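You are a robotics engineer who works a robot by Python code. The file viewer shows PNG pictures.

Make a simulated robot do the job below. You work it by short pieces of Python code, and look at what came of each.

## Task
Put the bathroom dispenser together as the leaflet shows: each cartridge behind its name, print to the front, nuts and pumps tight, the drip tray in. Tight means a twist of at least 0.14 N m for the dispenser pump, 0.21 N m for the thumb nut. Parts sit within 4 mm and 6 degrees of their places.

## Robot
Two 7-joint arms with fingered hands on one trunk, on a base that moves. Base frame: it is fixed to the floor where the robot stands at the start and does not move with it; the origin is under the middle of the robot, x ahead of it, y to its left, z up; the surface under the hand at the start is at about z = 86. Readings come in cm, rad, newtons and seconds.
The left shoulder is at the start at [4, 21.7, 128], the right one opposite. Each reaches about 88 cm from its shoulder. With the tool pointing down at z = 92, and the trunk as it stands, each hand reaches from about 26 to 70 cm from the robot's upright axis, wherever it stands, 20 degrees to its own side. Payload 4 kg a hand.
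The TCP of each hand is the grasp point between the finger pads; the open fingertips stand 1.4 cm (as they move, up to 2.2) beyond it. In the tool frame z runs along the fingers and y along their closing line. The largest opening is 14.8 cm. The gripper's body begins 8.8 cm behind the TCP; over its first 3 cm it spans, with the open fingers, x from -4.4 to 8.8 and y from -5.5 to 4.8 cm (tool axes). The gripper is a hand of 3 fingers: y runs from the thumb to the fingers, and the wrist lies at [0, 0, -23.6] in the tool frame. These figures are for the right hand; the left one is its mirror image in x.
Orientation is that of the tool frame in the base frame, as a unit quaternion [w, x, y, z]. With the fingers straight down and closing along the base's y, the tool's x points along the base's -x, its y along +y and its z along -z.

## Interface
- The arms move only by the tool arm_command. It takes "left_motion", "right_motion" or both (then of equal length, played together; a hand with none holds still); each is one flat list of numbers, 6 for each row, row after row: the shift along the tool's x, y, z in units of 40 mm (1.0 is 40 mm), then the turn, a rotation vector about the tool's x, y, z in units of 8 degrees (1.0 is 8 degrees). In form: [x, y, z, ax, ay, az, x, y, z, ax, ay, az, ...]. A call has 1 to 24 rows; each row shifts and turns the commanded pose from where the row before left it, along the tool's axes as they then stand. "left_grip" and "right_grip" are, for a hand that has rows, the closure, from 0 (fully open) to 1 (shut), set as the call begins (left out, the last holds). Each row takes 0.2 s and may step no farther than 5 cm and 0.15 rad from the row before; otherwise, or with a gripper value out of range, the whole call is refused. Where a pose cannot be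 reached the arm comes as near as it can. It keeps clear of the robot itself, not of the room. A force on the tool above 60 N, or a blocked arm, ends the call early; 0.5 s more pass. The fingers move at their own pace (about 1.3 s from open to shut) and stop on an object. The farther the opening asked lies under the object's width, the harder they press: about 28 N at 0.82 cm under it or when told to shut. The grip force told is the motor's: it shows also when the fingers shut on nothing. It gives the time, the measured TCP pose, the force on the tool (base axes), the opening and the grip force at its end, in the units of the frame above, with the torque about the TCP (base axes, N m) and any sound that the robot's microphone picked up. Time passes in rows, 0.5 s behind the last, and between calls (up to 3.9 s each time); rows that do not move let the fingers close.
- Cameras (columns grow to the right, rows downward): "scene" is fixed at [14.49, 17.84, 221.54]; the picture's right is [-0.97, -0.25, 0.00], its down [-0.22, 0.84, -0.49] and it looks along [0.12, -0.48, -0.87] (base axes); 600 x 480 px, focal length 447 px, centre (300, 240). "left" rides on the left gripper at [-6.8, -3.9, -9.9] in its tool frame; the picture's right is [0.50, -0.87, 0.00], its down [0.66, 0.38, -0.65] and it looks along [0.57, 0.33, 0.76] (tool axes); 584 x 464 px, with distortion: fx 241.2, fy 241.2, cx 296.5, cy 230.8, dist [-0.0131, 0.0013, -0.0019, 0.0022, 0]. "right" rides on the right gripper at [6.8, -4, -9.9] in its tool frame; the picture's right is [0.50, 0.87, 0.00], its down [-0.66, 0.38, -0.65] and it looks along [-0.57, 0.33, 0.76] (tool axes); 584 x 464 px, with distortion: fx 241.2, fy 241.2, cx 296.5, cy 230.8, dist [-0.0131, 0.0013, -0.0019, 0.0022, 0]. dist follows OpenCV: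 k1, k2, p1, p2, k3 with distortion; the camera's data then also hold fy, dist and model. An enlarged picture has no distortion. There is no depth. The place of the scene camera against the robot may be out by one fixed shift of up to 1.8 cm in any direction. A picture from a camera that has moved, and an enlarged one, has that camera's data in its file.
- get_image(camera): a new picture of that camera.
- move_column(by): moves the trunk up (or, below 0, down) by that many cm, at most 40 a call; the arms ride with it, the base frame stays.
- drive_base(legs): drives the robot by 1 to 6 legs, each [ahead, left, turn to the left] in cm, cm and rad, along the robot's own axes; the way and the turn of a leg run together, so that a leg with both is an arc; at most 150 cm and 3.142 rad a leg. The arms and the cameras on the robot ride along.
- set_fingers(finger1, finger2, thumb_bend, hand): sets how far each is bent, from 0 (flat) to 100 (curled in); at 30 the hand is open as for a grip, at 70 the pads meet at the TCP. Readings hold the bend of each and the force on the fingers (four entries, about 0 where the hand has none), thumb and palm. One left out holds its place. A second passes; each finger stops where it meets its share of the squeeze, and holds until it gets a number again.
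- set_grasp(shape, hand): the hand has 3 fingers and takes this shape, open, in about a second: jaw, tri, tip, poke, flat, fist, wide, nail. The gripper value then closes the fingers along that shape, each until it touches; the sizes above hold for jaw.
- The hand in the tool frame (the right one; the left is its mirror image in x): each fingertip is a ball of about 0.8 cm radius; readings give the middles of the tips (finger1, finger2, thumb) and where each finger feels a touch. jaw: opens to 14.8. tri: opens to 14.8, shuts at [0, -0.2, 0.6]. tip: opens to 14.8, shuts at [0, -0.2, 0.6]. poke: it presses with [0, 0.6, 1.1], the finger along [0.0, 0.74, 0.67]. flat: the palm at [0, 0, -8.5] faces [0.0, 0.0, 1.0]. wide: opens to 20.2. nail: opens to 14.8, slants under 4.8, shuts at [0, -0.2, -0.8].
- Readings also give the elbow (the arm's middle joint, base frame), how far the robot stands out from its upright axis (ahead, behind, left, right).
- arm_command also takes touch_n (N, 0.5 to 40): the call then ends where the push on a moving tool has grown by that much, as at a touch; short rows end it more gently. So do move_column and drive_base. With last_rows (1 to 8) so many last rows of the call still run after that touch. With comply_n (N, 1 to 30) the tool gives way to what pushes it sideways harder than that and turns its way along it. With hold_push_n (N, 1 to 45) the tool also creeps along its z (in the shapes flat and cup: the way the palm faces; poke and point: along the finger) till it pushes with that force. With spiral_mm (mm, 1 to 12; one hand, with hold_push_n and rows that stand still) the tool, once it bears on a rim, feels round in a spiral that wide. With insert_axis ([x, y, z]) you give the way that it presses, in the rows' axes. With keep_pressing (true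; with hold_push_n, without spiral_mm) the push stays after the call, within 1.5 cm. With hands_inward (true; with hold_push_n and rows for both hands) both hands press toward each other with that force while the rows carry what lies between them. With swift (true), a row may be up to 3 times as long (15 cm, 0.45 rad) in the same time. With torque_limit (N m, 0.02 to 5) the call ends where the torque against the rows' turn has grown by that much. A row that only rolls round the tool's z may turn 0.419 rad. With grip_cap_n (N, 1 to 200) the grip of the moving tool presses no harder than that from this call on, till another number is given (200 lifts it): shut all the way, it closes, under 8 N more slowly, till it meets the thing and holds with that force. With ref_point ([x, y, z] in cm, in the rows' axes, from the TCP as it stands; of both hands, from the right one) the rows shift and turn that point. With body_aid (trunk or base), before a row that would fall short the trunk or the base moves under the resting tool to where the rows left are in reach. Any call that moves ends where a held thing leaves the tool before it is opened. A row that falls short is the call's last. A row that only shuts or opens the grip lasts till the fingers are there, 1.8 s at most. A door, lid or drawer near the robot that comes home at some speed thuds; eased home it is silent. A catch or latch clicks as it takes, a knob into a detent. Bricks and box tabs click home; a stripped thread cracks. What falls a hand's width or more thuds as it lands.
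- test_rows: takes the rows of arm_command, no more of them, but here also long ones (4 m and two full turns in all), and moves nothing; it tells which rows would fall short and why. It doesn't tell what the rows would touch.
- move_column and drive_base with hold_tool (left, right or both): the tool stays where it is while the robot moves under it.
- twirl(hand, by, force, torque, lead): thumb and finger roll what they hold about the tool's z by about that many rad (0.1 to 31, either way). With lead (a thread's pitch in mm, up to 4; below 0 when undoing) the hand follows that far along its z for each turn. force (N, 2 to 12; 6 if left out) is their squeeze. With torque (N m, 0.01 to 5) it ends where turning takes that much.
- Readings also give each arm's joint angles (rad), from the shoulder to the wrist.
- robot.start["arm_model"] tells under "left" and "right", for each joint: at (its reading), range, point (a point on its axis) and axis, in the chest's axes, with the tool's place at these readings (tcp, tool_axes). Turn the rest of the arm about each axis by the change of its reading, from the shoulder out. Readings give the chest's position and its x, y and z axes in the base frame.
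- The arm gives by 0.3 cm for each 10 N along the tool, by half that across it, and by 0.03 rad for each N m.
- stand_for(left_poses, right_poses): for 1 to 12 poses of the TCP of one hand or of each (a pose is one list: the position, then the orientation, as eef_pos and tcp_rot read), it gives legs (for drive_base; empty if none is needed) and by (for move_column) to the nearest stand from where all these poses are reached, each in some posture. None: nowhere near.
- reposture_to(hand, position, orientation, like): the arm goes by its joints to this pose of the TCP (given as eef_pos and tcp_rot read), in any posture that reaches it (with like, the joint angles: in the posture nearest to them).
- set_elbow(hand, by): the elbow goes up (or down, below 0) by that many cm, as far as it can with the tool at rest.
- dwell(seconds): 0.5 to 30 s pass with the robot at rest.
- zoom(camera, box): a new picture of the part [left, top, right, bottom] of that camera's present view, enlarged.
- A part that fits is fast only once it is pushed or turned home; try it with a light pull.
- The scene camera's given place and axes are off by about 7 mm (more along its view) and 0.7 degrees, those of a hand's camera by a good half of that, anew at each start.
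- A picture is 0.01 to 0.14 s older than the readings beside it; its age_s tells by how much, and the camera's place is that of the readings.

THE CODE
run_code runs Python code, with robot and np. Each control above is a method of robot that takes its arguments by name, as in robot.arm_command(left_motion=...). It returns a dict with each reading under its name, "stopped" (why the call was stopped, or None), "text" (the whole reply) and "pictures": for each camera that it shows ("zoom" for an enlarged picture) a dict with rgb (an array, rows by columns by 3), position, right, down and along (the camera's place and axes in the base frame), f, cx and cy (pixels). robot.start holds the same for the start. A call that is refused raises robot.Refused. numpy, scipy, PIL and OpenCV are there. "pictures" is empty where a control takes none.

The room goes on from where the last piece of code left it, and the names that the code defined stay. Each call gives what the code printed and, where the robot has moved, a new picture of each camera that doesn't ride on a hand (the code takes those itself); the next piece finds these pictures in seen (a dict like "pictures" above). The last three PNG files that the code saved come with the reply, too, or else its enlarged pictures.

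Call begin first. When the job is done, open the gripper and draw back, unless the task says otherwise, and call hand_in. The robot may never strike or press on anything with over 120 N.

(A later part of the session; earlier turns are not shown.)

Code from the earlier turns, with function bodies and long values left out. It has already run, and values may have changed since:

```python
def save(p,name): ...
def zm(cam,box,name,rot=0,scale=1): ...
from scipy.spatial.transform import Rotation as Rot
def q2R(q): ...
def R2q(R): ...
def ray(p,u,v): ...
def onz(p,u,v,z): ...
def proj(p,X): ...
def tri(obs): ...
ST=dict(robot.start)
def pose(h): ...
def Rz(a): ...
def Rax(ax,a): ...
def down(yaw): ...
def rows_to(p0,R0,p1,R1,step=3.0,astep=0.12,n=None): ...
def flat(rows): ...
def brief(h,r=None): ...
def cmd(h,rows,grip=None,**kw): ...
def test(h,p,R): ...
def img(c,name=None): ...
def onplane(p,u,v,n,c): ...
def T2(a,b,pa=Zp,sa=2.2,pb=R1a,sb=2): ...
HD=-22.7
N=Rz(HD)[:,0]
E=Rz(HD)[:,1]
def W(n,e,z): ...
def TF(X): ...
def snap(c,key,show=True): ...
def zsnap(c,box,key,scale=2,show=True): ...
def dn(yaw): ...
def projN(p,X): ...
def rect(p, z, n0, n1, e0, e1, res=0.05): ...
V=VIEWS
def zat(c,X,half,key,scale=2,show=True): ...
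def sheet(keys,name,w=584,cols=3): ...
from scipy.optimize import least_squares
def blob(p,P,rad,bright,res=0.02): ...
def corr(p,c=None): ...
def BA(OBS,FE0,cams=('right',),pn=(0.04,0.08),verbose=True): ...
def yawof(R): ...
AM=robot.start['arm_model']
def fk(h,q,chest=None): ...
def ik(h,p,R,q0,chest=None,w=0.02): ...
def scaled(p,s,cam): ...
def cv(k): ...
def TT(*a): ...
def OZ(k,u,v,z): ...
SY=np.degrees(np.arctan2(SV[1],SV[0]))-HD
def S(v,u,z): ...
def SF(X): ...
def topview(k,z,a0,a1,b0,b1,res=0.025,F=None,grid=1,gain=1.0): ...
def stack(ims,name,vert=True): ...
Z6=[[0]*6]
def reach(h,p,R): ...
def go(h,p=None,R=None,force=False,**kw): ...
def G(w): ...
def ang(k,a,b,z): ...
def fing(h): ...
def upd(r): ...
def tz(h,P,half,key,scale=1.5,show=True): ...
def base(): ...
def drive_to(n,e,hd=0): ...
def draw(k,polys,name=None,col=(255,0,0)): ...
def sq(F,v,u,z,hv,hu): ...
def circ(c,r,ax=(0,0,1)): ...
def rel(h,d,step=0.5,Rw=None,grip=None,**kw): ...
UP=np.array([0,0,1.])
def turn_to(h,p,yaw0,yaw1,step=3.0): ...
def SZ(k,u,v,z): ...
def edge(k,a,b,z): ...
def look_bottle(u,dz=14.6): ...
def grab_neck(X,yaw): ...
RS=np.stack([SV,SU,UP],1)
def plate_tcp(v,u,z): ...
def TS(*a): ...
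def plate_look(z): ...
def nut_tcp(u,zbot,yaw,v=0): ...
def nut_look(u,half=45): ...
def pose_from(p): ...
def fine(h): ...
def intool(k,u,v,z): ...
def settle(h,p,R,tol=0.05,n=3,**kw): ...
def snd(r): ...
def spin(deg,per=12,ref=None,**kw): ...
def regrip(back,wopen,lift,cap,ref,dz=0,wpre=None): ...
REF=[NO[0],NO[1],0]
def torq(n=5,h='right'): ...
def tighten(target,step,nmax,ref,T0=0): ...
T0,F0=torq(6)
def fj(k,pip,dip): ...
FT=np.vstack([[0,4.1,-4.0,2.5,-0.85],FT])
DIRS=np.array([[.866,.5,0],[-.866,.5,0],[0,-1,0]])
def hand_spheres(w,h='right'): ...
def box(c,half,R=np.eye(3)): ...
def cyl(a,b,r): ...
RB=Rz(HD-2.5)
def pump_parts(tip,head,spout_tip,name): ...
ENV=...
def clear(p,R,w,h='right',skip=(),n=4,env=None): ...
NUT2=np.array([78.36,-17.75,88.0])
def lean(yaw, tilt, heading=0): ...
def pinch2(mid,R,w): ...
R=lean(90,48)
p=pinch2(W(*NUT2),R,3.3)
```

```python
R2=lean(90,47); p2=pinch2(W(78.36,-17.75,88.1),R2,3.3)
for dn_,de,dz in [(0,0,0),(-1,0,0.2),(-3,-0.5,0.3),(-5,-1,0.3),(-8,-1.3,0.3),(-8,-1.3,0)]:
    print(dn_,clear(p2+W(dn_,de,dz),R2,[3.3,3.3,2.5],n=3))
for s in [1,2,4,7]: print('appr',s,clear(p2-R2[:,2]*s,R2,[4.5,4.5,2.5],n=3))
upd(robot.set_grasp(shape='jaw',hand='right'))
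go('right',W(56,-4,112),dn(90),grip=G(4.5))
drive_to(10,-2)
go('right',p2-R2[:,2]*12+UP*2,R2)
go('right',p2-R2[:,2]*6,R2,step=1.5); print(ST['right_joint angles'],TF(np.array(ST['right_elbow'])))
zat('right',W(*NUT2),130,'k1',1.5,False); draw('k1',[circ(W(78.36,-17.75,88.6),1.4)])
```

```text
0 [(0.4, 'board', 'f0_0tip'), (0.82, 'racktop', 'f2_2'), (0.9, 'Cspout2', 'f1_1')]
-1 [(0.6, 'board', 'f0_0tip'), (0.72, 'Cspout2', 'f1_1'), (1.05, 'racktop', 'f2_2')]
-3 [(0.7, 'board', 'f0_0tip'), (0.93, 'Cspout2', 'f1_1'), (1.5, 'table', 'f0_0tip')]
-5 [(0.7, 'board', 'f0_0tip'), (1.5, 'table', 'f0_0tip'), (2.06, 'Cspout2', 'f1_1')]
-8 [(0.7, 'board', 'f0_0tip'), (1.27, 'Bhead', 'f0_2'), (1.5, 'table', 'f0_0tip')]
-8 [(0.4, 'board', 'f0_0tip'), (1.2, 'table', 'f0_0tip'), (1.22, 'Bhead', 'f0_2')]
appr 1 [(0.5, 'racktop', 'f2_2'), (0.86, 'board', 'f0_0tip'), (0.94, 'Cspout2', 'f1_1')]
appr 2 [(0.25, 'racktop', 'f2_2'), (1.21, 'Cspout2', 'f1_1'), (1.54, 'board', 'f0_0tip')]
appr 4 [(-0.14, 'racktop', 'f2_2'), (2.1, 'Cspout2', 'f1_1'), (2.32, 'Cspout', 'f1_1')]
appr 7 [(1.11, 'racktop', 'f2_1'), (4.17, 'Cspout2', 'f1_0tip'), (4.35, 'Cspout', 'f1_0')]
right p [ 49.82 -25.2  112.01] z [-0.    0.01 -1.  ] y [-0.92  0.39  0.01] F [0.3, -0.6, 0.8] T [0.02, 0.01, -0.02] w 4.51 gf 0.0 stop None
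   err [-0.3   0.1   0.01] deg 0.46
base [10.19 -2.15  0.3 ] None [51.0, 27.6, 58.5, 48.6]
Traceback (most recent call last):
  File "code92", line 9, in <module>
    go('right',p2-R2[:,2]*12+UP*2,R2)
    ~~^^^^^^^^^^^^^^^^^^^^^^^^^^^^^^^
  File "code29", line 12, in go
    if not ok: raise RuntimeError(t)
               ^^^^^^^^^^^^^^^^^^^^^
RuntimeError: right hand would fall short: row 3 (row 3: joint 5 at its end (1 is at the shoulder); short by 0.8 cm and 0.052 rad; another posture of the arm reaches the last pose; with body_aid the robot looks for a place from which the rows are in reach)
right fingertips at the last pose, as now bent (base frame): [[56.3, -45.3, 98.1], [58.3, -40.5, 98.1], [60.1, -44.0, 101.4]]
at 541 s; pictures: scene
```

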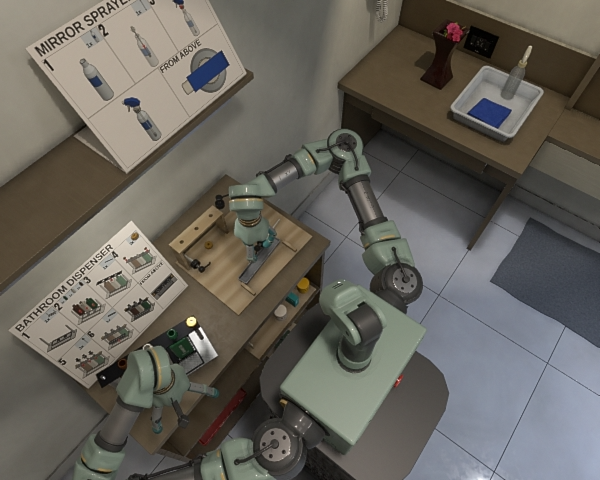

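```python
rng=np.random.default_rng(0)
def chest_at(n,e,hd=0,z=None):
    z=ST['chest position'][2] if z is None else z
    return (W(n+0.3,e,z),Rz(HD+hd))
def margin(h,q):
    rg=np.array(AM[h]['range']); return np.minimum(q-rg[:,0],rg[:,1]-q)
def postures(h,p,R,chest=None,n=30,top=6):
    rg=np.array(AM[h]['range']); out=[]
    for i in range(n):
        q0=rg[:,0]+(rg[:,1]-rg[:,0])*(0.15+0.7*rng.random(7))
        def res(q):
            a,b,_=fk(h,q,chest); m=margin(h,q)
            return np.concatenate([a-p,20*Rot.from_matrix(b.T@R).as_rotvec(),0.15*np.maximum(0.7-m,0)])
        s=least_squares(res,q0,bounds=(rg[:,0]+.01,rg[:,1]-.01),max_nfev=60)
        if np.linalg.norm(s.fun[:6])<0.1 and not any(np.abs(s.x-o).max()<0.4 for o in out): out.append(s.x)
    out.sort(key=lambda q:-margin(h,q).min())
    for q in out[:top]: print(q,'m %.2f'%margin(h,q).min(),'elbow',TF(fk(h,q,chest)[2][3]))
    return out
print(ST['right_joint angles'])
o=postures('right',p2,R2,n=14); print(); o=postures('right',p2+W(-8,-1,6),R2,n=14)
```

```text
[1.84, 0.667, -1.649, 1.988, -1.955, 1.901, 0.702]
[ 1.03  0.49 -1.38  1.44  0.68 -1.21 -1.6 ] m 0.89 elbow [ 43.26 -38.28 110.52]
[ 0.6   0.19 -0.49  1.44  0.45 -1.38 -2.25] m 0.59 elbow [ 36.84 -29.2   99.15]
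[ 0.54  0.03 -0.24  1.44  2.71  1.38 -0.14] m 0.16 elbow [ 35.46 -24.03  97.59]

[ 0.75  0.55 -0.93  1.91  0.77 -1.7  -1.65] m 0.61 elbow [ 37.58 -40.72 104.91]
[ 0.43  0.09 -0.26  1.91  2.55  1.82 -0.3 ] m 0.31 elbow [ 31.91 -26.27  95.45]
at 541 s; pictures: none, as the robot has not moved
```

```python
def best_near(h,p,R,q0,chest=None):
    rg=np.array(AM[h]['range']); q0=np.clip(np.array(q0,float),rg[:,0]+.03,rg[:,1]-.03)
    def res(q):
        a,b,_=fk(h,q,chest); m=margin(h,q)
        return np.concatenate([a-p,20*Rot.from_matrix(b.T@R).as_rotvec(),0.15*np.maximum(0.7-m,0),0.005*(q-q0)])
    s=least_squares(res,q0,bounds=(rg[:,0]+.01,rg[:,1]-.01),max_nfev=80); return s.x,np.linalg.norm(s.fun[:6])
qn=[1.7,0.5,-1.6,1.5,-2.4,1.3,0.7]
for n_,e_,hd,z in [(10,-2,0,128),(10,10,0,128),(10,16,0,128),(10,-2,0,115),(10,10,0,115),(6,10,0,110),(10,10,-15,118),(3,0,0,115)]:
    ch=chest_at(n_,e_,hd,z); s=''
    for P_ in [p2,p2+W(-8,-1,6)]:
        q,er=best_near('right',P_,R2,qn,ch); s+=' | %s m %.2f er %.2f'%(q,margin('right',q).min(),er)
    print((n_,e_,hd,z),s)
```

```text
(10, -2, 0, 128)  | [ 1.6   0.27 -2.49  1.4  -2.85  0.78  1.9 ] m 0.01 er 0.43 | [ 1.82  0.36 -2.51  1.83 -2.85  1.    1.87] m 0.01 er 1.75
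(10, 10, 0, 128)  | [ 1.28  0.7  -1.84  1.4  -2.85  0.78  1.19] m 0.01 er 0.35 | [ 1.4   0.93 -1.85  1.83 -2.85  1.    1.11] m 0.01 er 1.43
(10, 16, 0, 128)  | [ 1.11  0.8  -1.55  1.35 -2.78  0.72  0.91] m 0.08 er 0.00 | [ 1.06  1.05 -1.41  1.79 -2.85  0.98  0.84] m 0.01 er 0.38
(10, -2, 0, 115)  | [ 1.66  0.51 -2.04  1.63 -2.74  1.1   1.29] m 0.13 er 0.00 | [ 1.81  0.64 -2.04  2.01 -2.79  1.34  1.31] m 0.07 er 0.00
(10, 10, 0, 115)  | [ 1.6   0.78 -1.94  1.62 -2.67  0.94  1.07] m 0.20 er 0.00 | [ 1.74  0.97 -1.93  2.   -2.72  1.17  1.03] m 0.14 er 0.00
(6, 10, 0, 110)  | [ 1.7   0.71 -1.95  1.46 -2.43  0.89  0.9 ] m 0.43 er 0.00 | [ 1.86  0.9  -1.95  1.84 -2.51  1.12  0.92] m 0.35 er 0.00
(10, 10, -15, 118)  | [ 1.54  0.37 -1.96  1.29 -2.51  0.75  1.  ] m 0.36 er 0.00 | [ 1.67  0.59 -1.94  1.75 -2.65  0.99  1.07] m 0.21 er 0.00
(3, 0, 0, 115)  | [ 1.61  0.43 -2.01  1.27 -2.49  0.87  1.09] m 0.37 er 0.00 | [ 1.78  0.61 -2.01  1.72 -2.63  1.13  1.18] m 0.23 er 0.00
at 541 s; pictures: none, as the robot has not moved
```

```python
drive_to(5,2)
r=upd(robot.move_column(by=-15,hold_tool='both')); print(r['stopped'],ST['chest position'],TF(pose('right')[0]),TF(pose('left')[0]),TF(np.array(ST['left_elbow'])),TF(np.array(ST['right_elbow'])))
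def path_clear(h,p1,R1,w,skip=(),n=12):
    p0,R0=pose(h); rv=Rot.from_matrix(R0.T@R1).as_rotvec(); worst=None
    for s in np.linspace(0,1,n):
        c=clear(p0+(p1-p0)*s,R0@Rot.from_rotvec(rv*s).as_matrix(),w,h,skip,1)[0]
        if worst is None or c[0]<worst[0]: worst=c+(round(float(s),2),)
    return worst
def sgo(h,p,R,w=None,skip=(),minc=0.25,**kw):
    w=ST[h+'_grip_width'] if w is None else w
    c=path_clear(h,np.array(p,float),R,w,skip); print('clear',c)
    if c[0]<minc: raise RuntimeError('too close %s'%(c,))
    return go(h,p,R,**kw)
sgo('right',p2+W(-10,-1,9),R2)
sgo('right',p2+W(-7,-0.8,1.5),R2,step=1.5); print(ST['right_joint angles'],TF(np.array(ST['right_elbow'])))
zat('right',W(*NUT2),130,'k1',1.5,False); draw('k1',[circ(W(78.36,-17.75,88.6),1.4)])
```

```text
base [ 4.9  2.3 -0.1] None [51.3, 27.6, 58.7, 48.4]
None [5.87, -0.27, 112.46] [ 48.98 -13.86 112.13] [ 37.36  28.38 112.91] [ 30.8   51.65 122.84] [ 35.78 -38.07 129.79]
clear (4.87, 'racktop', 'f2_0tip', 1.0)
right p [ 56.02 -43.89  98.37] z [ 0.67 -0.28 -0.68] y [-0.63  0.26 -0.73] F [-0.1, -0.2, 0.2] T [0.0, 0.02, -0.03] w 4.51 gf 0.1 stop None
   err [-0.17 -0.06 -0.04] deg 0.38
clear (1.68, 'board', 'f0_0tip', 1.0)
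right p [ 59.22 -44.68  90.97] z [ 0.68 -0.28 -0.68] y [-0.62  0.27 -0.74] F [0.7, -0.1, 0.8] T [0.01, 0.03, 0.03] w 4.51 gf 0.1 stop None
   err [0.18 0.12 0.06] deg 0.42
[1.539, 0.707, -1.696, 1.787, -2.806, 1.325, 0.963] [ 38.54 -41.05 111.09]
at 550 s; pictures: scene, k1.png
```

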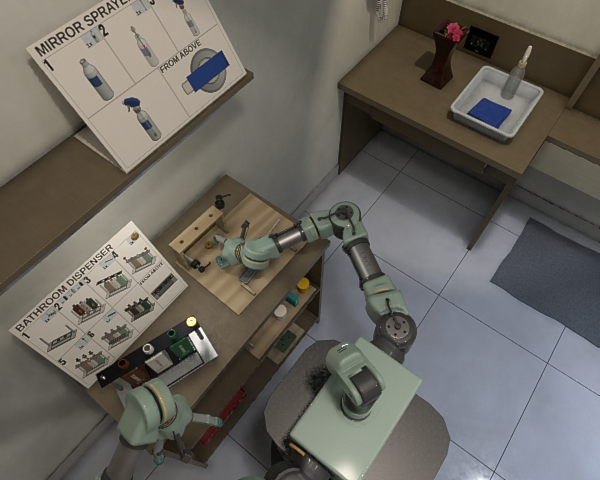

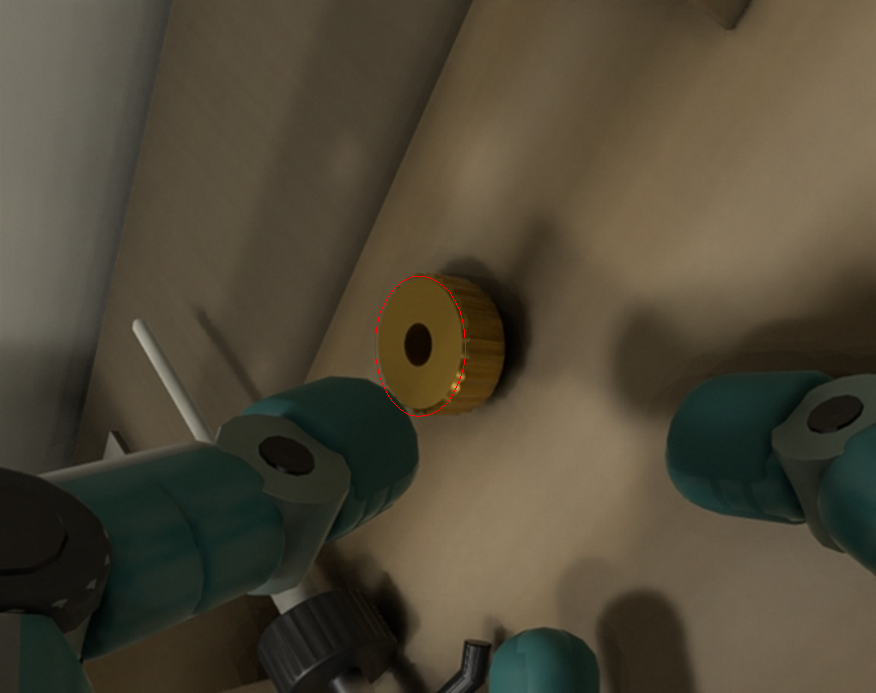

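```python
upd(robot.set_fingers(thumb_bend=63,hand='right')); fing('right')
ws=[4.5,4.5,2.6]
r=sgo('right',p2+W(-3,-0.1,0.7),R2,w=ws,step=1,touch_n=2.5)
r=sgo('right',p2+W(0.15,0,0.1),R2,w=ws,minc=0.15,step=0.5,touch_n=2.5); fing('right')
zat('right',W(*NUT2),130,'k1',1.5,False); draw('k1',[circ(W(78.36,-17.75,88.6),1.4)])
zsnap('scene',[175,210,265,285],'k2',1.5)
```

```text
{'bend': [58.0, 58.0, 62.0], 'finger forces': [0.0, 0.1, 0.1, 0.1, 0.1, 0.0], 'fingertips': [[2.55, 1.55, 0.6], [-2.62, 1.45, 0.55], [-0.02, -2.03, 0.53]]}
clear (0.34, 'Cspout2', 'f1_1', 1.0)
right p [ 62.94 -45.8   90.02] z [ 0.67 -0.28 -0.69] y [-0.63  0.27 -0.73] F [-0.2, -0.2, -0.3] T [-0.04, -0.02, -0.01] w 2.99 gf 0.2 stop None
   err [-0.06 -0.1  -0.09] deg 0.55
clear (0.28, 'board', 'f0_0tip', 1.0)
right p [ 66.07 -46.61  89.57] z [ 0.68 -0.28 -0.68] y [-0.63  0.26 -0.73] F [-0.8, 0.4, -0.7] T [0.0, -0.02, -0.02] w 2.99 gf 0.0 stop None
   err [0.13 0.22 0.06] deg 0.32
{'bend': [58.0, 58.0, 62.0], 'finger forces': [0.0, 0.1, 0.1, 0.1, 0.1, 0.0], 'fingertips': [[2.55, 1.55, 0.6], [-2.62, 1.45, 0.55], [-0.02, -2.03, 0.53]]}
at 555 s; pictures: scene, k1.png, k2.png
```

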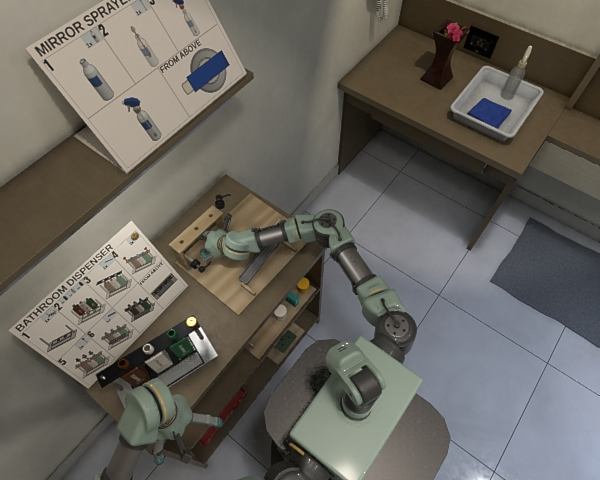

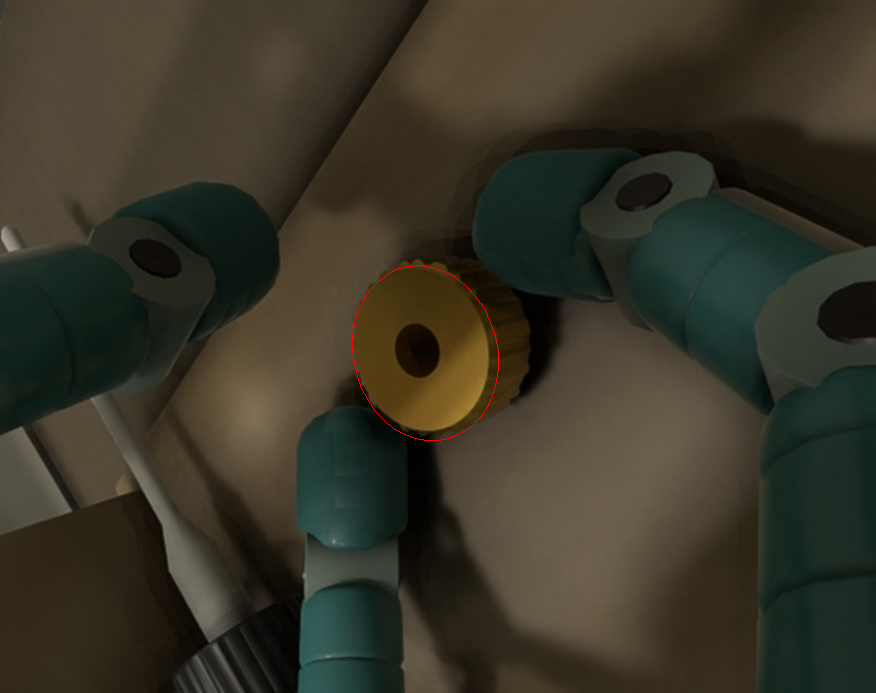

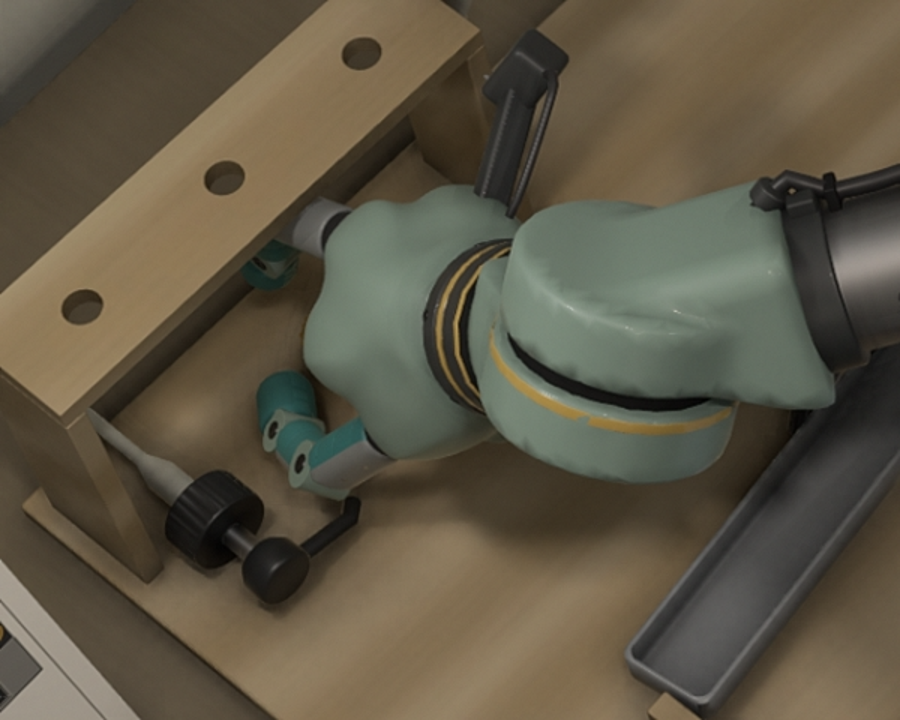

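```python
rel('right',W(-0.1,-0.1,-0.15),touch_n=2)
upd(robot.set_fingers(finger1=61,finger2=61,hand='right')); fing('right')
upd(robot.set_fingers(finger1=63.5,finger2=63.5,hand='right')); fing('right'); brief('right')
zat('right',W(*NUT2),130,'k1',1.2,False)
r=rel('right',W(-2,-0.4,0.15),step=0.4,touch_n=4); fing('right')
zat('right',W(*NUT2)-2*N,130,'k2',1.2,False); sheet(['k1','k2'],'s.png',700,2)
```

```text
right S [ 28.15 -30.91  89.46] T [ 78.98 -17.69  89.46] moved [-0.04 -0.19 -0.11] F [-0.4, -0.6, -0.5] stop None
{'bend': [61.0, 61.0, 62.0], 'finger forces': [0.0, 0.0, 0.0, 0.0, 0.0, 0.0], 'fingertips': [[2.12, 1.19, 0.52], [-2.07, 1.21, 0.54], [-0.02, -2.03, 0.53]]}
{'bend': [63.0, 63.0, 62.0], 'finger forces': [5.2, 5.2, 0.0, 0.0, 0.0, 0.0], 'fingertips': [[1.91, 0.92, 0.62], [-1.9, 0.96, 0.53], [-0.02, -2.03, 0.53]], 'touch': [[1.3, 0.88, 0.6], [-1.36, 0.89, 0.63], None]}
right p [ 66.02 -46.82  89.42] z [ 0.68 -0.28 -0.68] y [-0.63  0.26 -0.73] F [0.2, -1.2, -1.1] T [-0.02, -0.01, -0.01] w 2.11 gf 5.2 stop None
right S [ 26.26 -32.01  89.71] T [ 76.83 -18.14  89.71] moved [-2.14  0.43  0.29] F [-0.7, 0.6, -0.1] stop None
{'bend': [63.0, 63.0, 62.0], 'finger forces': [5.2, 5.2, 0.1, 0.1, 0.1, 0.1], 'fingertips': [[1.91, 0.92, 0.62], [-1.9, 0.96, 0.53], [-0.02, -2.03, 0.53]], 'touch': [[1.28, 0.97, 0.59], [-1.33, 0.92, 0.59], None]}
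at 560 s; pictures: scene, s.png
```

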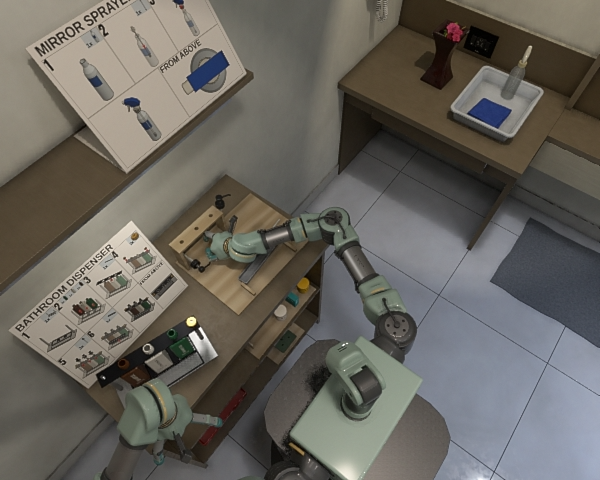

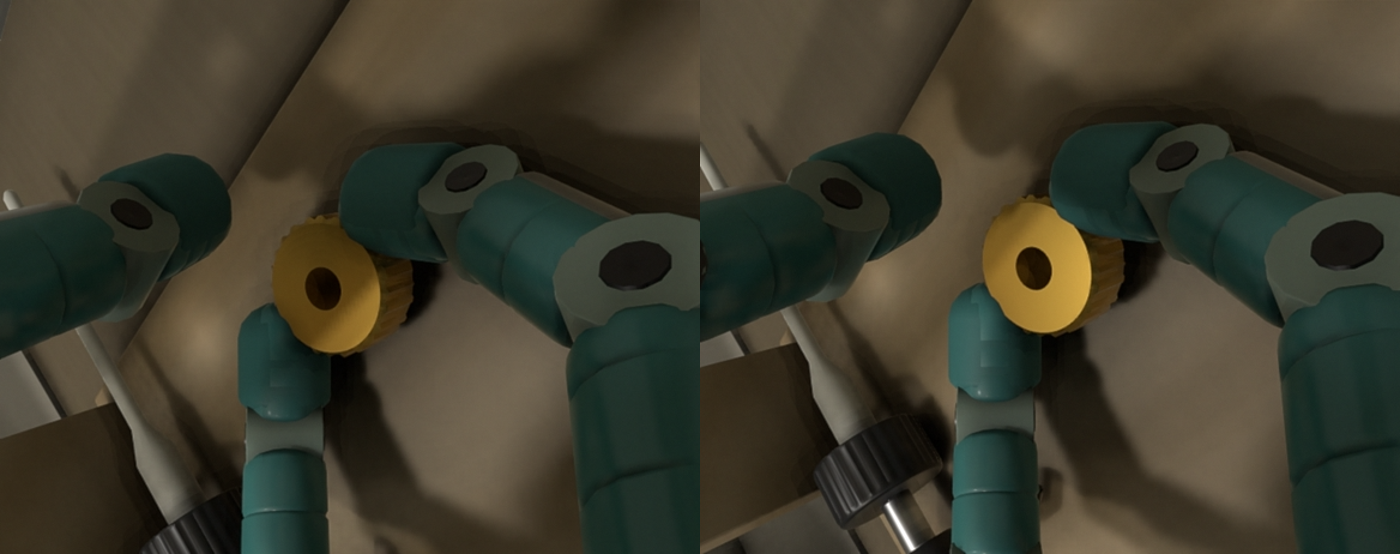

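```python
t,R=pose('right'); print(path_clear('right',t+W(-7,-0.6,0),R,[2.8,2.8,2.6]))
r=rel('right',W(-7,-0.6,0),step=0.7,touch_n=4)
r=rel('right',-UP*0.45,step=0.08,touch_n=1.5)
upd(robot.set_fingers(finger1=58,finger2=58,hand='right'))
t,R=pose('right'); sgo('right',t+W(-2,0,7),R,w=[4.5,4.5,2.6],minc=0.1,step=1)
cmd('right',Z6*2,G(4.5))
sgo('right',W(68,-19,98),dn(90))
zat('right',W(69.3,-18.8,88),100,'k1',1.5)
```

```text
(0.8, 'board', 'f0_0tip', 0.0)
right S [ 19.89 -34.63  89.46] T [ 69.96 -18.64  89.46] moved [-6.53  2.2  -0.25] F [0.1, 0.8, -0.9] stop None
right S [ 19.76 -34.68  89.14] T [ 69.82 -18.64  89.14] moved [-0.13  0.05 -0.32] F [0.1, 0.4, -0.4] stop stopped in row 6 (right hand): the force on the tool changed by as much as was asked; the commanded pose now lies on the row's line, as far along as the tool got
clear (0.19, 'board', 'f0_0tip', 0.0)
right p [ 56.96 -44.    90.29] z [ 0.68 -0.28 -0.68] y [-0.63  0.26 -0.73] F [0.4, -0.3, 0.3] T [0.01, -0.02, -0.01] w 3.13 gf 0.1 stop stopped in row 4 (right hand): the held thing left the tool; the commanded pose is now the measured one
   err [ 1.56 -0.65 -6.13] deg 0.16
clear (0.71, 'Bhead', 'f0_2', 0.0)
right p [ 55.34 -43.8   97.97] z [ 0.  0. -1.] y [-0.92  0.38 -0.  ] F [0.4, -0.4, -0.2] T [0.02, 0.01, -0.01] w 4.58 gf 0.1 stop None
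   err [-0.06 -0.03 -0.03] deg 0.35
at 571 s; pictures: scene, k1.png
```

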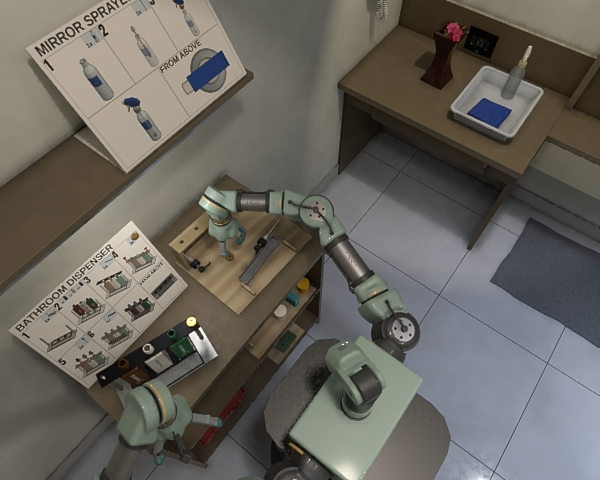

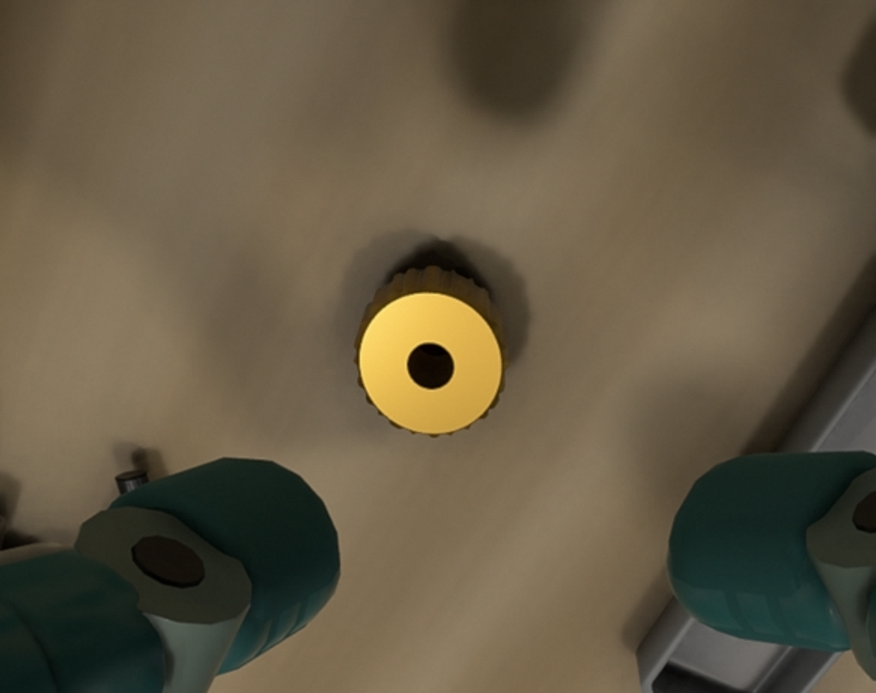

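```python
X=OZ('k1',431,366,88.55); print(X)
for y in [30,60,90,120]: print(y,clear(W(X[0],X[1],88.6),dn(y),4.2,n=3))
sgo('right',W(X[0],X[1],91),dn(90),step=1.5)
zat('right',W(*X),90,'k1',1.2,False); draw('k1',[circ(W(*X),1.4)])
```

```text
[ 69.4  -18.61  88.55]
30 [(0.3, 'board', 'f0_0tip'), (1.1, 'table', 'f0_0tip'), (2.07, 'Cspout2', 'f1_1')]
60 [(0.3, 'board', 'f0_0tip'), (1.1, 'table', 'f0_0tip'), (2.58, 'tray', 'f0_1')]
90 [(0.3, 'board', 'f0_0tip'), (1.1, 'table', 'f0_0tip'), (1.44, 'racktop', 'cam')]
120 [(-1.47, 'racktop', 'cam'), (0.3, 'board', 'f0_0tip'), (0.79, 'legR', 'cam')]
clear (1.65, 'racktop', 'f2_2', 0.55)
right p [ 56.88 -43.94  91.09] z [ 0. -0. -1.] y [-0.92  0.38 -0.  ] F [0.6, 0.0, 0.1] T [0.03, 0.02, -0.02] w 4.58 gf 0.0 stop None
   err [0.04 0.01 0.09] deg 0.16
at 573 s; pictures: scene, k1.png
```

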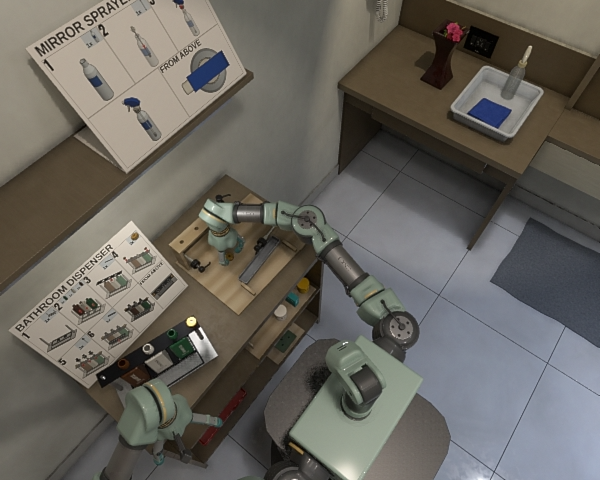

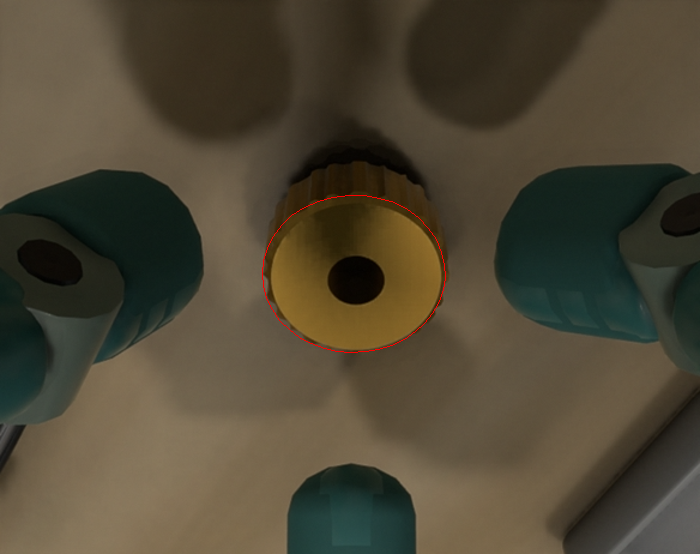

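```python
t,R=fine('right'); r=rel('right',W(X[0],X[1],88.6)-t,step=0.25,touch_n=2)
cmd('right',Z6*3,G(3.1),grip_cap_n=7)
cmd('right',Z6*4,1.0,grip_cap_n=10); fing('right'); brief('right')
rel('right',W(-1,0,3),step=0.6)
tz('right',[0,0,0.5],70,'m0',1.3)
sgo('right',W(62,-18,100),dn(90)); sgo('right',W(54,-14,110),dn(90))
r=upd(robot.move_column(by=12,hold_tool='both')); print(r['stopped'],ST['chest position'])
for n_,e_,hd in [(12,16,0),(12,20,0),(11,16,12),(11,18,15),(11,14,20)]:
    ch=chest_at(n_,e_,hd); q,er=best_near('right',S(0,13.5,102),dn(120),[1.6,0.1,-1.6,1.2,-2,1.7,0],ch); print((n_,e_,hd),q,round(er,2),margin('right',q).min().round(2))
print(base(),TF(np.array(ST['left_elbow'])),TF(pose('left')[0]))
```

```text
right S [ 19.42 -34.91  88.61] T [ 69.42 -18.75  88.61] moved [-0.06 -0.21 -2.53] F [-0.2, 0.5, -0.1] stop None
{'bend': [64.0, 64.0, 64.0], 'finger forces': [8.3, 8.4, 0.0, 0.0, 9.3, 0.1], 'fingertips': [[1.73, 0.87, 0.56], [-1.6, 0.93, 0.57], [0.06, -1.82, 0.65]], 'touch': [[1.25, 0.49, 0.65], [-1.12, 0.54, 0.61], [-0.05, -1.35, 0.57]]}
right p [ 56.77 -44.08  88.59] z [ 0. -0. -1.] y [-0.92  0.38 -0.  ] F [0.3, -0.6, 0.2] T [0.0, 0.03, 0.01] w 2.17 gf 9.4 stop None
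right S [ 18.43 -35.16  91.41] T [ 68.41 -18.68  91.41] moved [-0.87  0.45  2.82] F [0.7, 0.8, -0.5] stop None
clear (2.85, 'racktop', 'cam', 0.0)
right p [ 50.27 -40.44 100.3 ] z [-0.01  0.   -1.  ] y [-0.92  0.39  0.01] F [-0.5, 0.0, -0.6] T [-0.03, -0.03, -0.01] w 2.12 gf 10.4 stop None
   err [0.02 0.09 0.3 ] deg 0.69
clear (9.03, 'Bhead', 'f0_0tip', 0.0)
right p [ 44.27 -33.8  109.77] z [ 0. -0. -1.] y [-0.93  0.38 -0.  ] F [-0.2, 0.1, 0.0] T [-0.01, -0.02, 0.01] w 2.11 gf 9.8 stop None
   err [-0.14 -0.05 -0.23] deg 0.63
None [5.98, -0.19, 124.82]
(12, 16, 0) [ 1.58 -0.39 -1.57  0.61 -2.17  1.91 -0.14] 0.19 0.01
(12, 20, 0) [ 1.58 -0.24 -1.58  0.85 -2.16  1.91 -0.05] 0.0 0.17
(11, 16, 12) [ 1.58 -0.06 -1.58  0.95 -2.16  1.91  0.08] 0.0 0.34
(11, 18, 15) [ 1.59  0.09 -1.58  1.13 -2.16  1.91  0.16] 0.0 0.49
(11, 14, 20) [ 1.58  0.1  -1.58  1.08 -2.16  1.91  0.19] 0.0 0.5
[ 4.89  2.3  -0.1 ] [ 30.95  53.02 125.4 ] [ 37.45  28.34 112.87]
at 586 s; pictures: scene, m0.png
```

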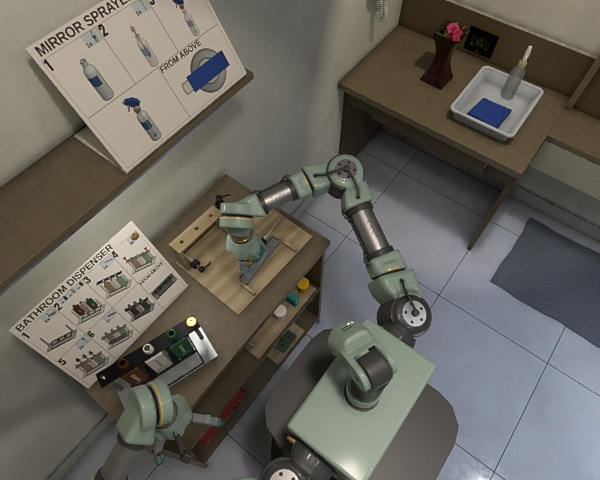

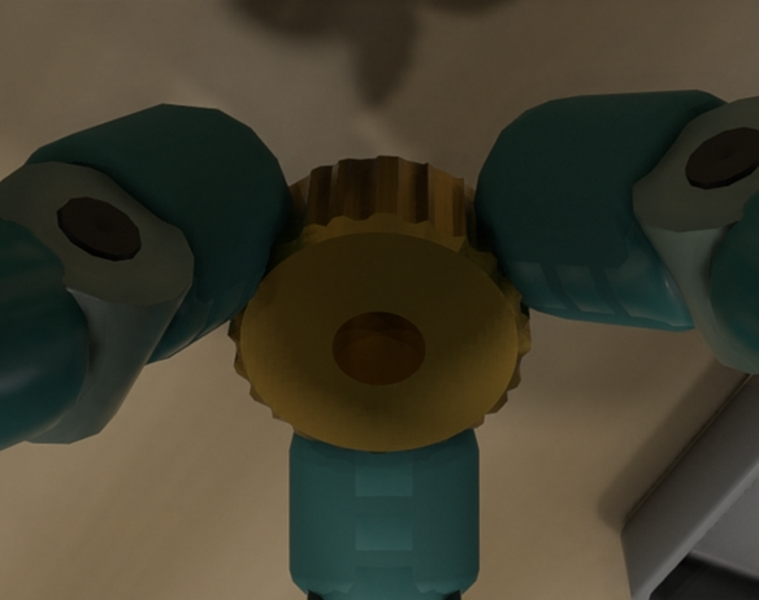

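```python
NO=intool('m0',379,348,0.0); print(NO)
turn_to('right',W(52,-14,110),90,270)
drive_to(10.5,16,14)
print(TF(np.array(ST['left_elbow'])),TF(pose('left')[0]))
sgo('right',*nut_tcp(13.5,105.5,270))
go('right',*nut_tcp(13.5,102.3,270),step=1); settle('right',*nut_tcp(13.5,102.1,270),n=1)
print([l for l in ST['text'].split('\n') if 'allow' in l])
go('left',W(48,48,102),dn(185))
print(TF(np.array(ST['left_elbow'])))
nut_look(13.5)
```

```text
[ 0.01 -0.07  0.  ]
right p [ 42.56 -32.82 109.88] z [ 0. -0. -1.] y [ 0.92 -0.39  0.  ] F [0.7, -1.1, -0.7] T [-0.02, 0.0, 0.01] w 2.18 gf 9.8 stop None
   err [-0.01  0.16 -0.12] deg 0.34
base [ 8.54 16.45 13.82] None [52.8, 27.6, 58.5, 47.2]
[ 21.85  72.36 125.43] [ 33.9   49.66 113.03]
clear (4.12, 'nut13.5', 'f2_0tip', 1.0)
right p [ 73.9    5.28 107.05] z [-0. -0. -1.] y [ 0.92 -0.38  0.  ] F [-0.5, 0.2, -0.9] T [0.03, -0.03, 0.0] w 2.2 gf 9.5 stop None
   err [-0.06  0.13 -0.1 ] deg 0.20
right p [ 74.11   5.04 104.  ] z [ 0. -0. -1.] y [ 0.92 -0.38  0.  ] F [-0.2, 0.1, -0.5] T [-0.01, 0.03, 0.03] w 2.25 gf 10.4 stop None
   err [ 0.15 -0.11  0.05] deg 0.26
settled 1 T [ 66.16  33.49 103.68] S [ -0.07  13.67 103.68] err [-0.    0.21 -0.07] deg 0.32 None
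["right joints allow a turn about the tool's z of: [5.585, -0.349]"]
left p [ 62.71  25.62 102.1 ] z [ 0. -0. -1.] y [-0.3  -0.95  0.  ] F [0.6, 0.1, -0.3] T [-0.01, -0.05, 0.03] w 14.81 gf 0.1 stop None
   err [-0.1  -0.14  0.1 ] deg 0.02
[ 29.    67.91 120.25]
at 601 s; pictures: scene, v.png
```

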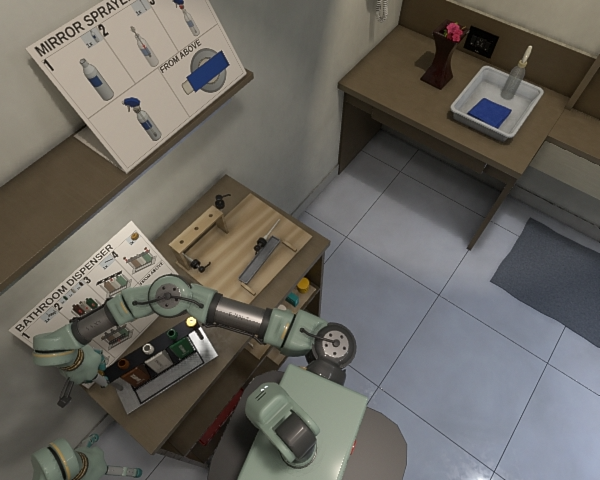

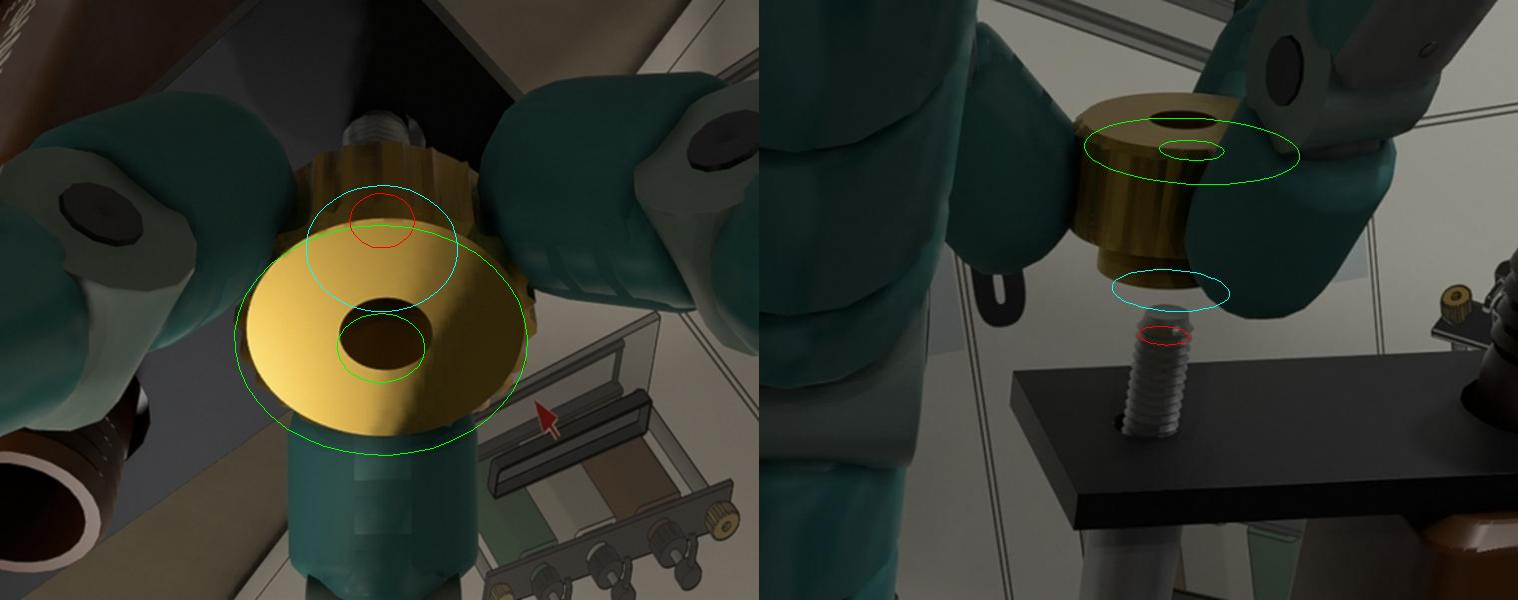

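```python
rel('right',Rz(HD-75)[:,0]*0.12)
r=rel('right',-UP*1.0,step=0.1,touch_n=2)
if not r['stopped']: r=rel('right',-UP*0.85,step=0.08,touch_n=2)
upd(robot.dwell(seconds=0.6)); print(ST['right_mean force'],SF(fine('right')[0]))
nut_look(13.5)
```

```text
right S [ -0.01  13.46 103.69] T [ 66.15  33.26 103.69] moved [-0.07 -0.13  0.02] F [-0.3, 0.8, -1.2] stop None
right S [  0.07  13.38 102.76] T [ 66.2   33.17 102.76] moved [ 0.01 -0.11 -0.93] F [-0.4, -0.1, -1.0] stop None
right S [  0.09  13.5  102.06] T [ 66.25  33.27 102.06] moved [ 0.09  0.08 -0.7 ] F [-1.7, -1.3, -1.7] stop stopped in row 11 (right hand): the force on the tool changed by as much as was asked; the commanded pose now lies on the row's line, as far along as the tool got
[-1.59, -1.72, -1.57] [  0.07  13.55 102.07]
at 607 s; pictures: scene, v.png
```

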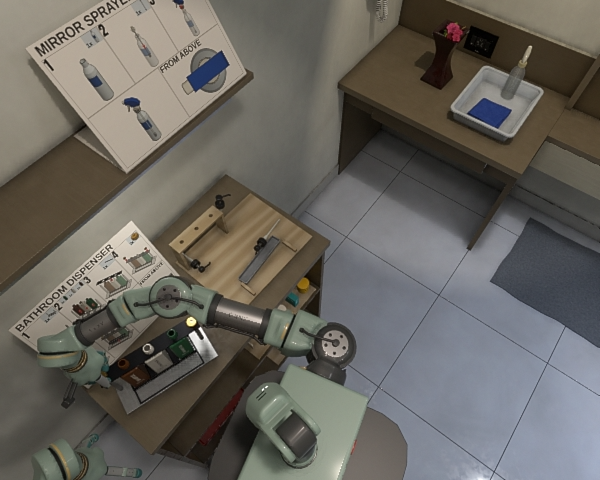

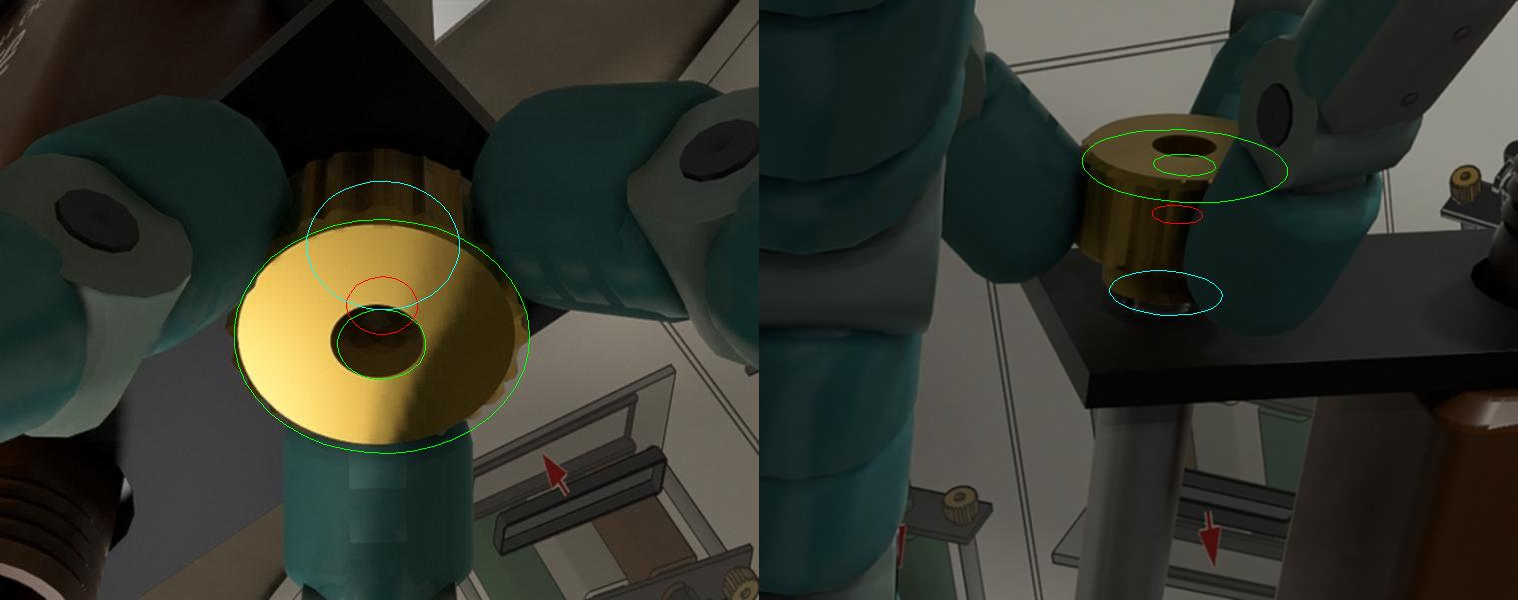

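```python
REF=[NO[0],NO[1],0]
def run_down(nstrokes,first,wopen,lift,cap,dz,lim=0.1,tmax=0.11):
    for s in range(nstrokes):
        if not(first and s==0): regrip(288,wopen,lift,cap,REF,dz=dz)
        for i in range(3):
            r=spin(96,per=10,ref=REF,hold_push_n=1.5,torque_limit=lim)
            if r['stopped']: return True
            if ST['right_ft_torque'][2]>tmax-0.03 and torq(4)[0][2]>tmax: return True
    return False
done=run_down(3,True,3.9,1.4,10,-0.12); print(done)
nut_look(13.5)
```

```text
yaw 174.0 S [  0.07  13.51 101.95] F [-2.7, -0.8, 1.1] T [0.05, 0.03, 0.03] None []
yaw 77.9 S [  0.03  13.51 101.89] F [-0.5, 0.3, 0.2] T [-0.02, -0.03, 0.04] None []
yaw 341.7 S [  0.03  13.69 101.78] F [-1.1, -2.2, 1.3] T [-0.03, 0.02, 0.06] None []
{'bend': [65.0, 65.0, 62.0], 'finger forces': [5.4, 6.8, 0.0, 0.0, 5.8, 0.0], 'fingertips': [[1.62, 0.86, 0.49], [-1.52, 0.91, 0.58], [-0.03, -2.2, 0.61]], 'touch': [[1.02, 0.6, 0.45], [-0.91, 0.56, 0.6], [-0.19, -1.71, 0.58]]}
w 2.46 F [-0.18, -0.16, -0.11] [  0.41  13.6  101.99]
yaw 173.5 S [  0.07  13.22 101.84] F [-3.0, -2.5, 1.5] T [-0.03, 0.07, 0.02] None []
yaw 77.6 S [ -0.12  13.51 101.89] F [-4.6, 1.1, 1.9] T [0.03, 0.06, 0.02] None []
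yaw 341.6 S [  0.03  13.62 101.72] F [-0.8, 1.7, 2.8] T [0.0, 0.0, 0.01] None []
{'bend': [65.0, 65.0, 62.0], 'finger forces': [5.5, 6.1, 0.1, 0.0, 5.5, 0.1], 'fingertips': [[1.58, 0.88, 0.51], [-1.58, 0.95, 0.57], [0.01, -2.19, 0.5]], 'touch': [[1.17, 0.59, 0.43], [-1.05, 0.64, 0.54], [0.2, -1.49, 0.49]]}
w 2.52 F [-0.1, -0.53, 0.16] [  0.11  13.5  101.73]
yaw 173.4 S [ -0.01  13.44 101.72] F [-4.4, 2.4, 1.2] T [0.02, 0.03, 0.03] None []
yaw 77.7 S [ -0.    13.6  101.59] F [0.7, 2.5, 0.1] T [-0.02, 0.01, 0.03] None []
yaw 341.6 S [  0.19  13.46 101.61] F [-0.5, -1.2, 1.1] T [0.0, -0.02, -0.01] None []
False
at 648 s; pictures: scene, v.png
```

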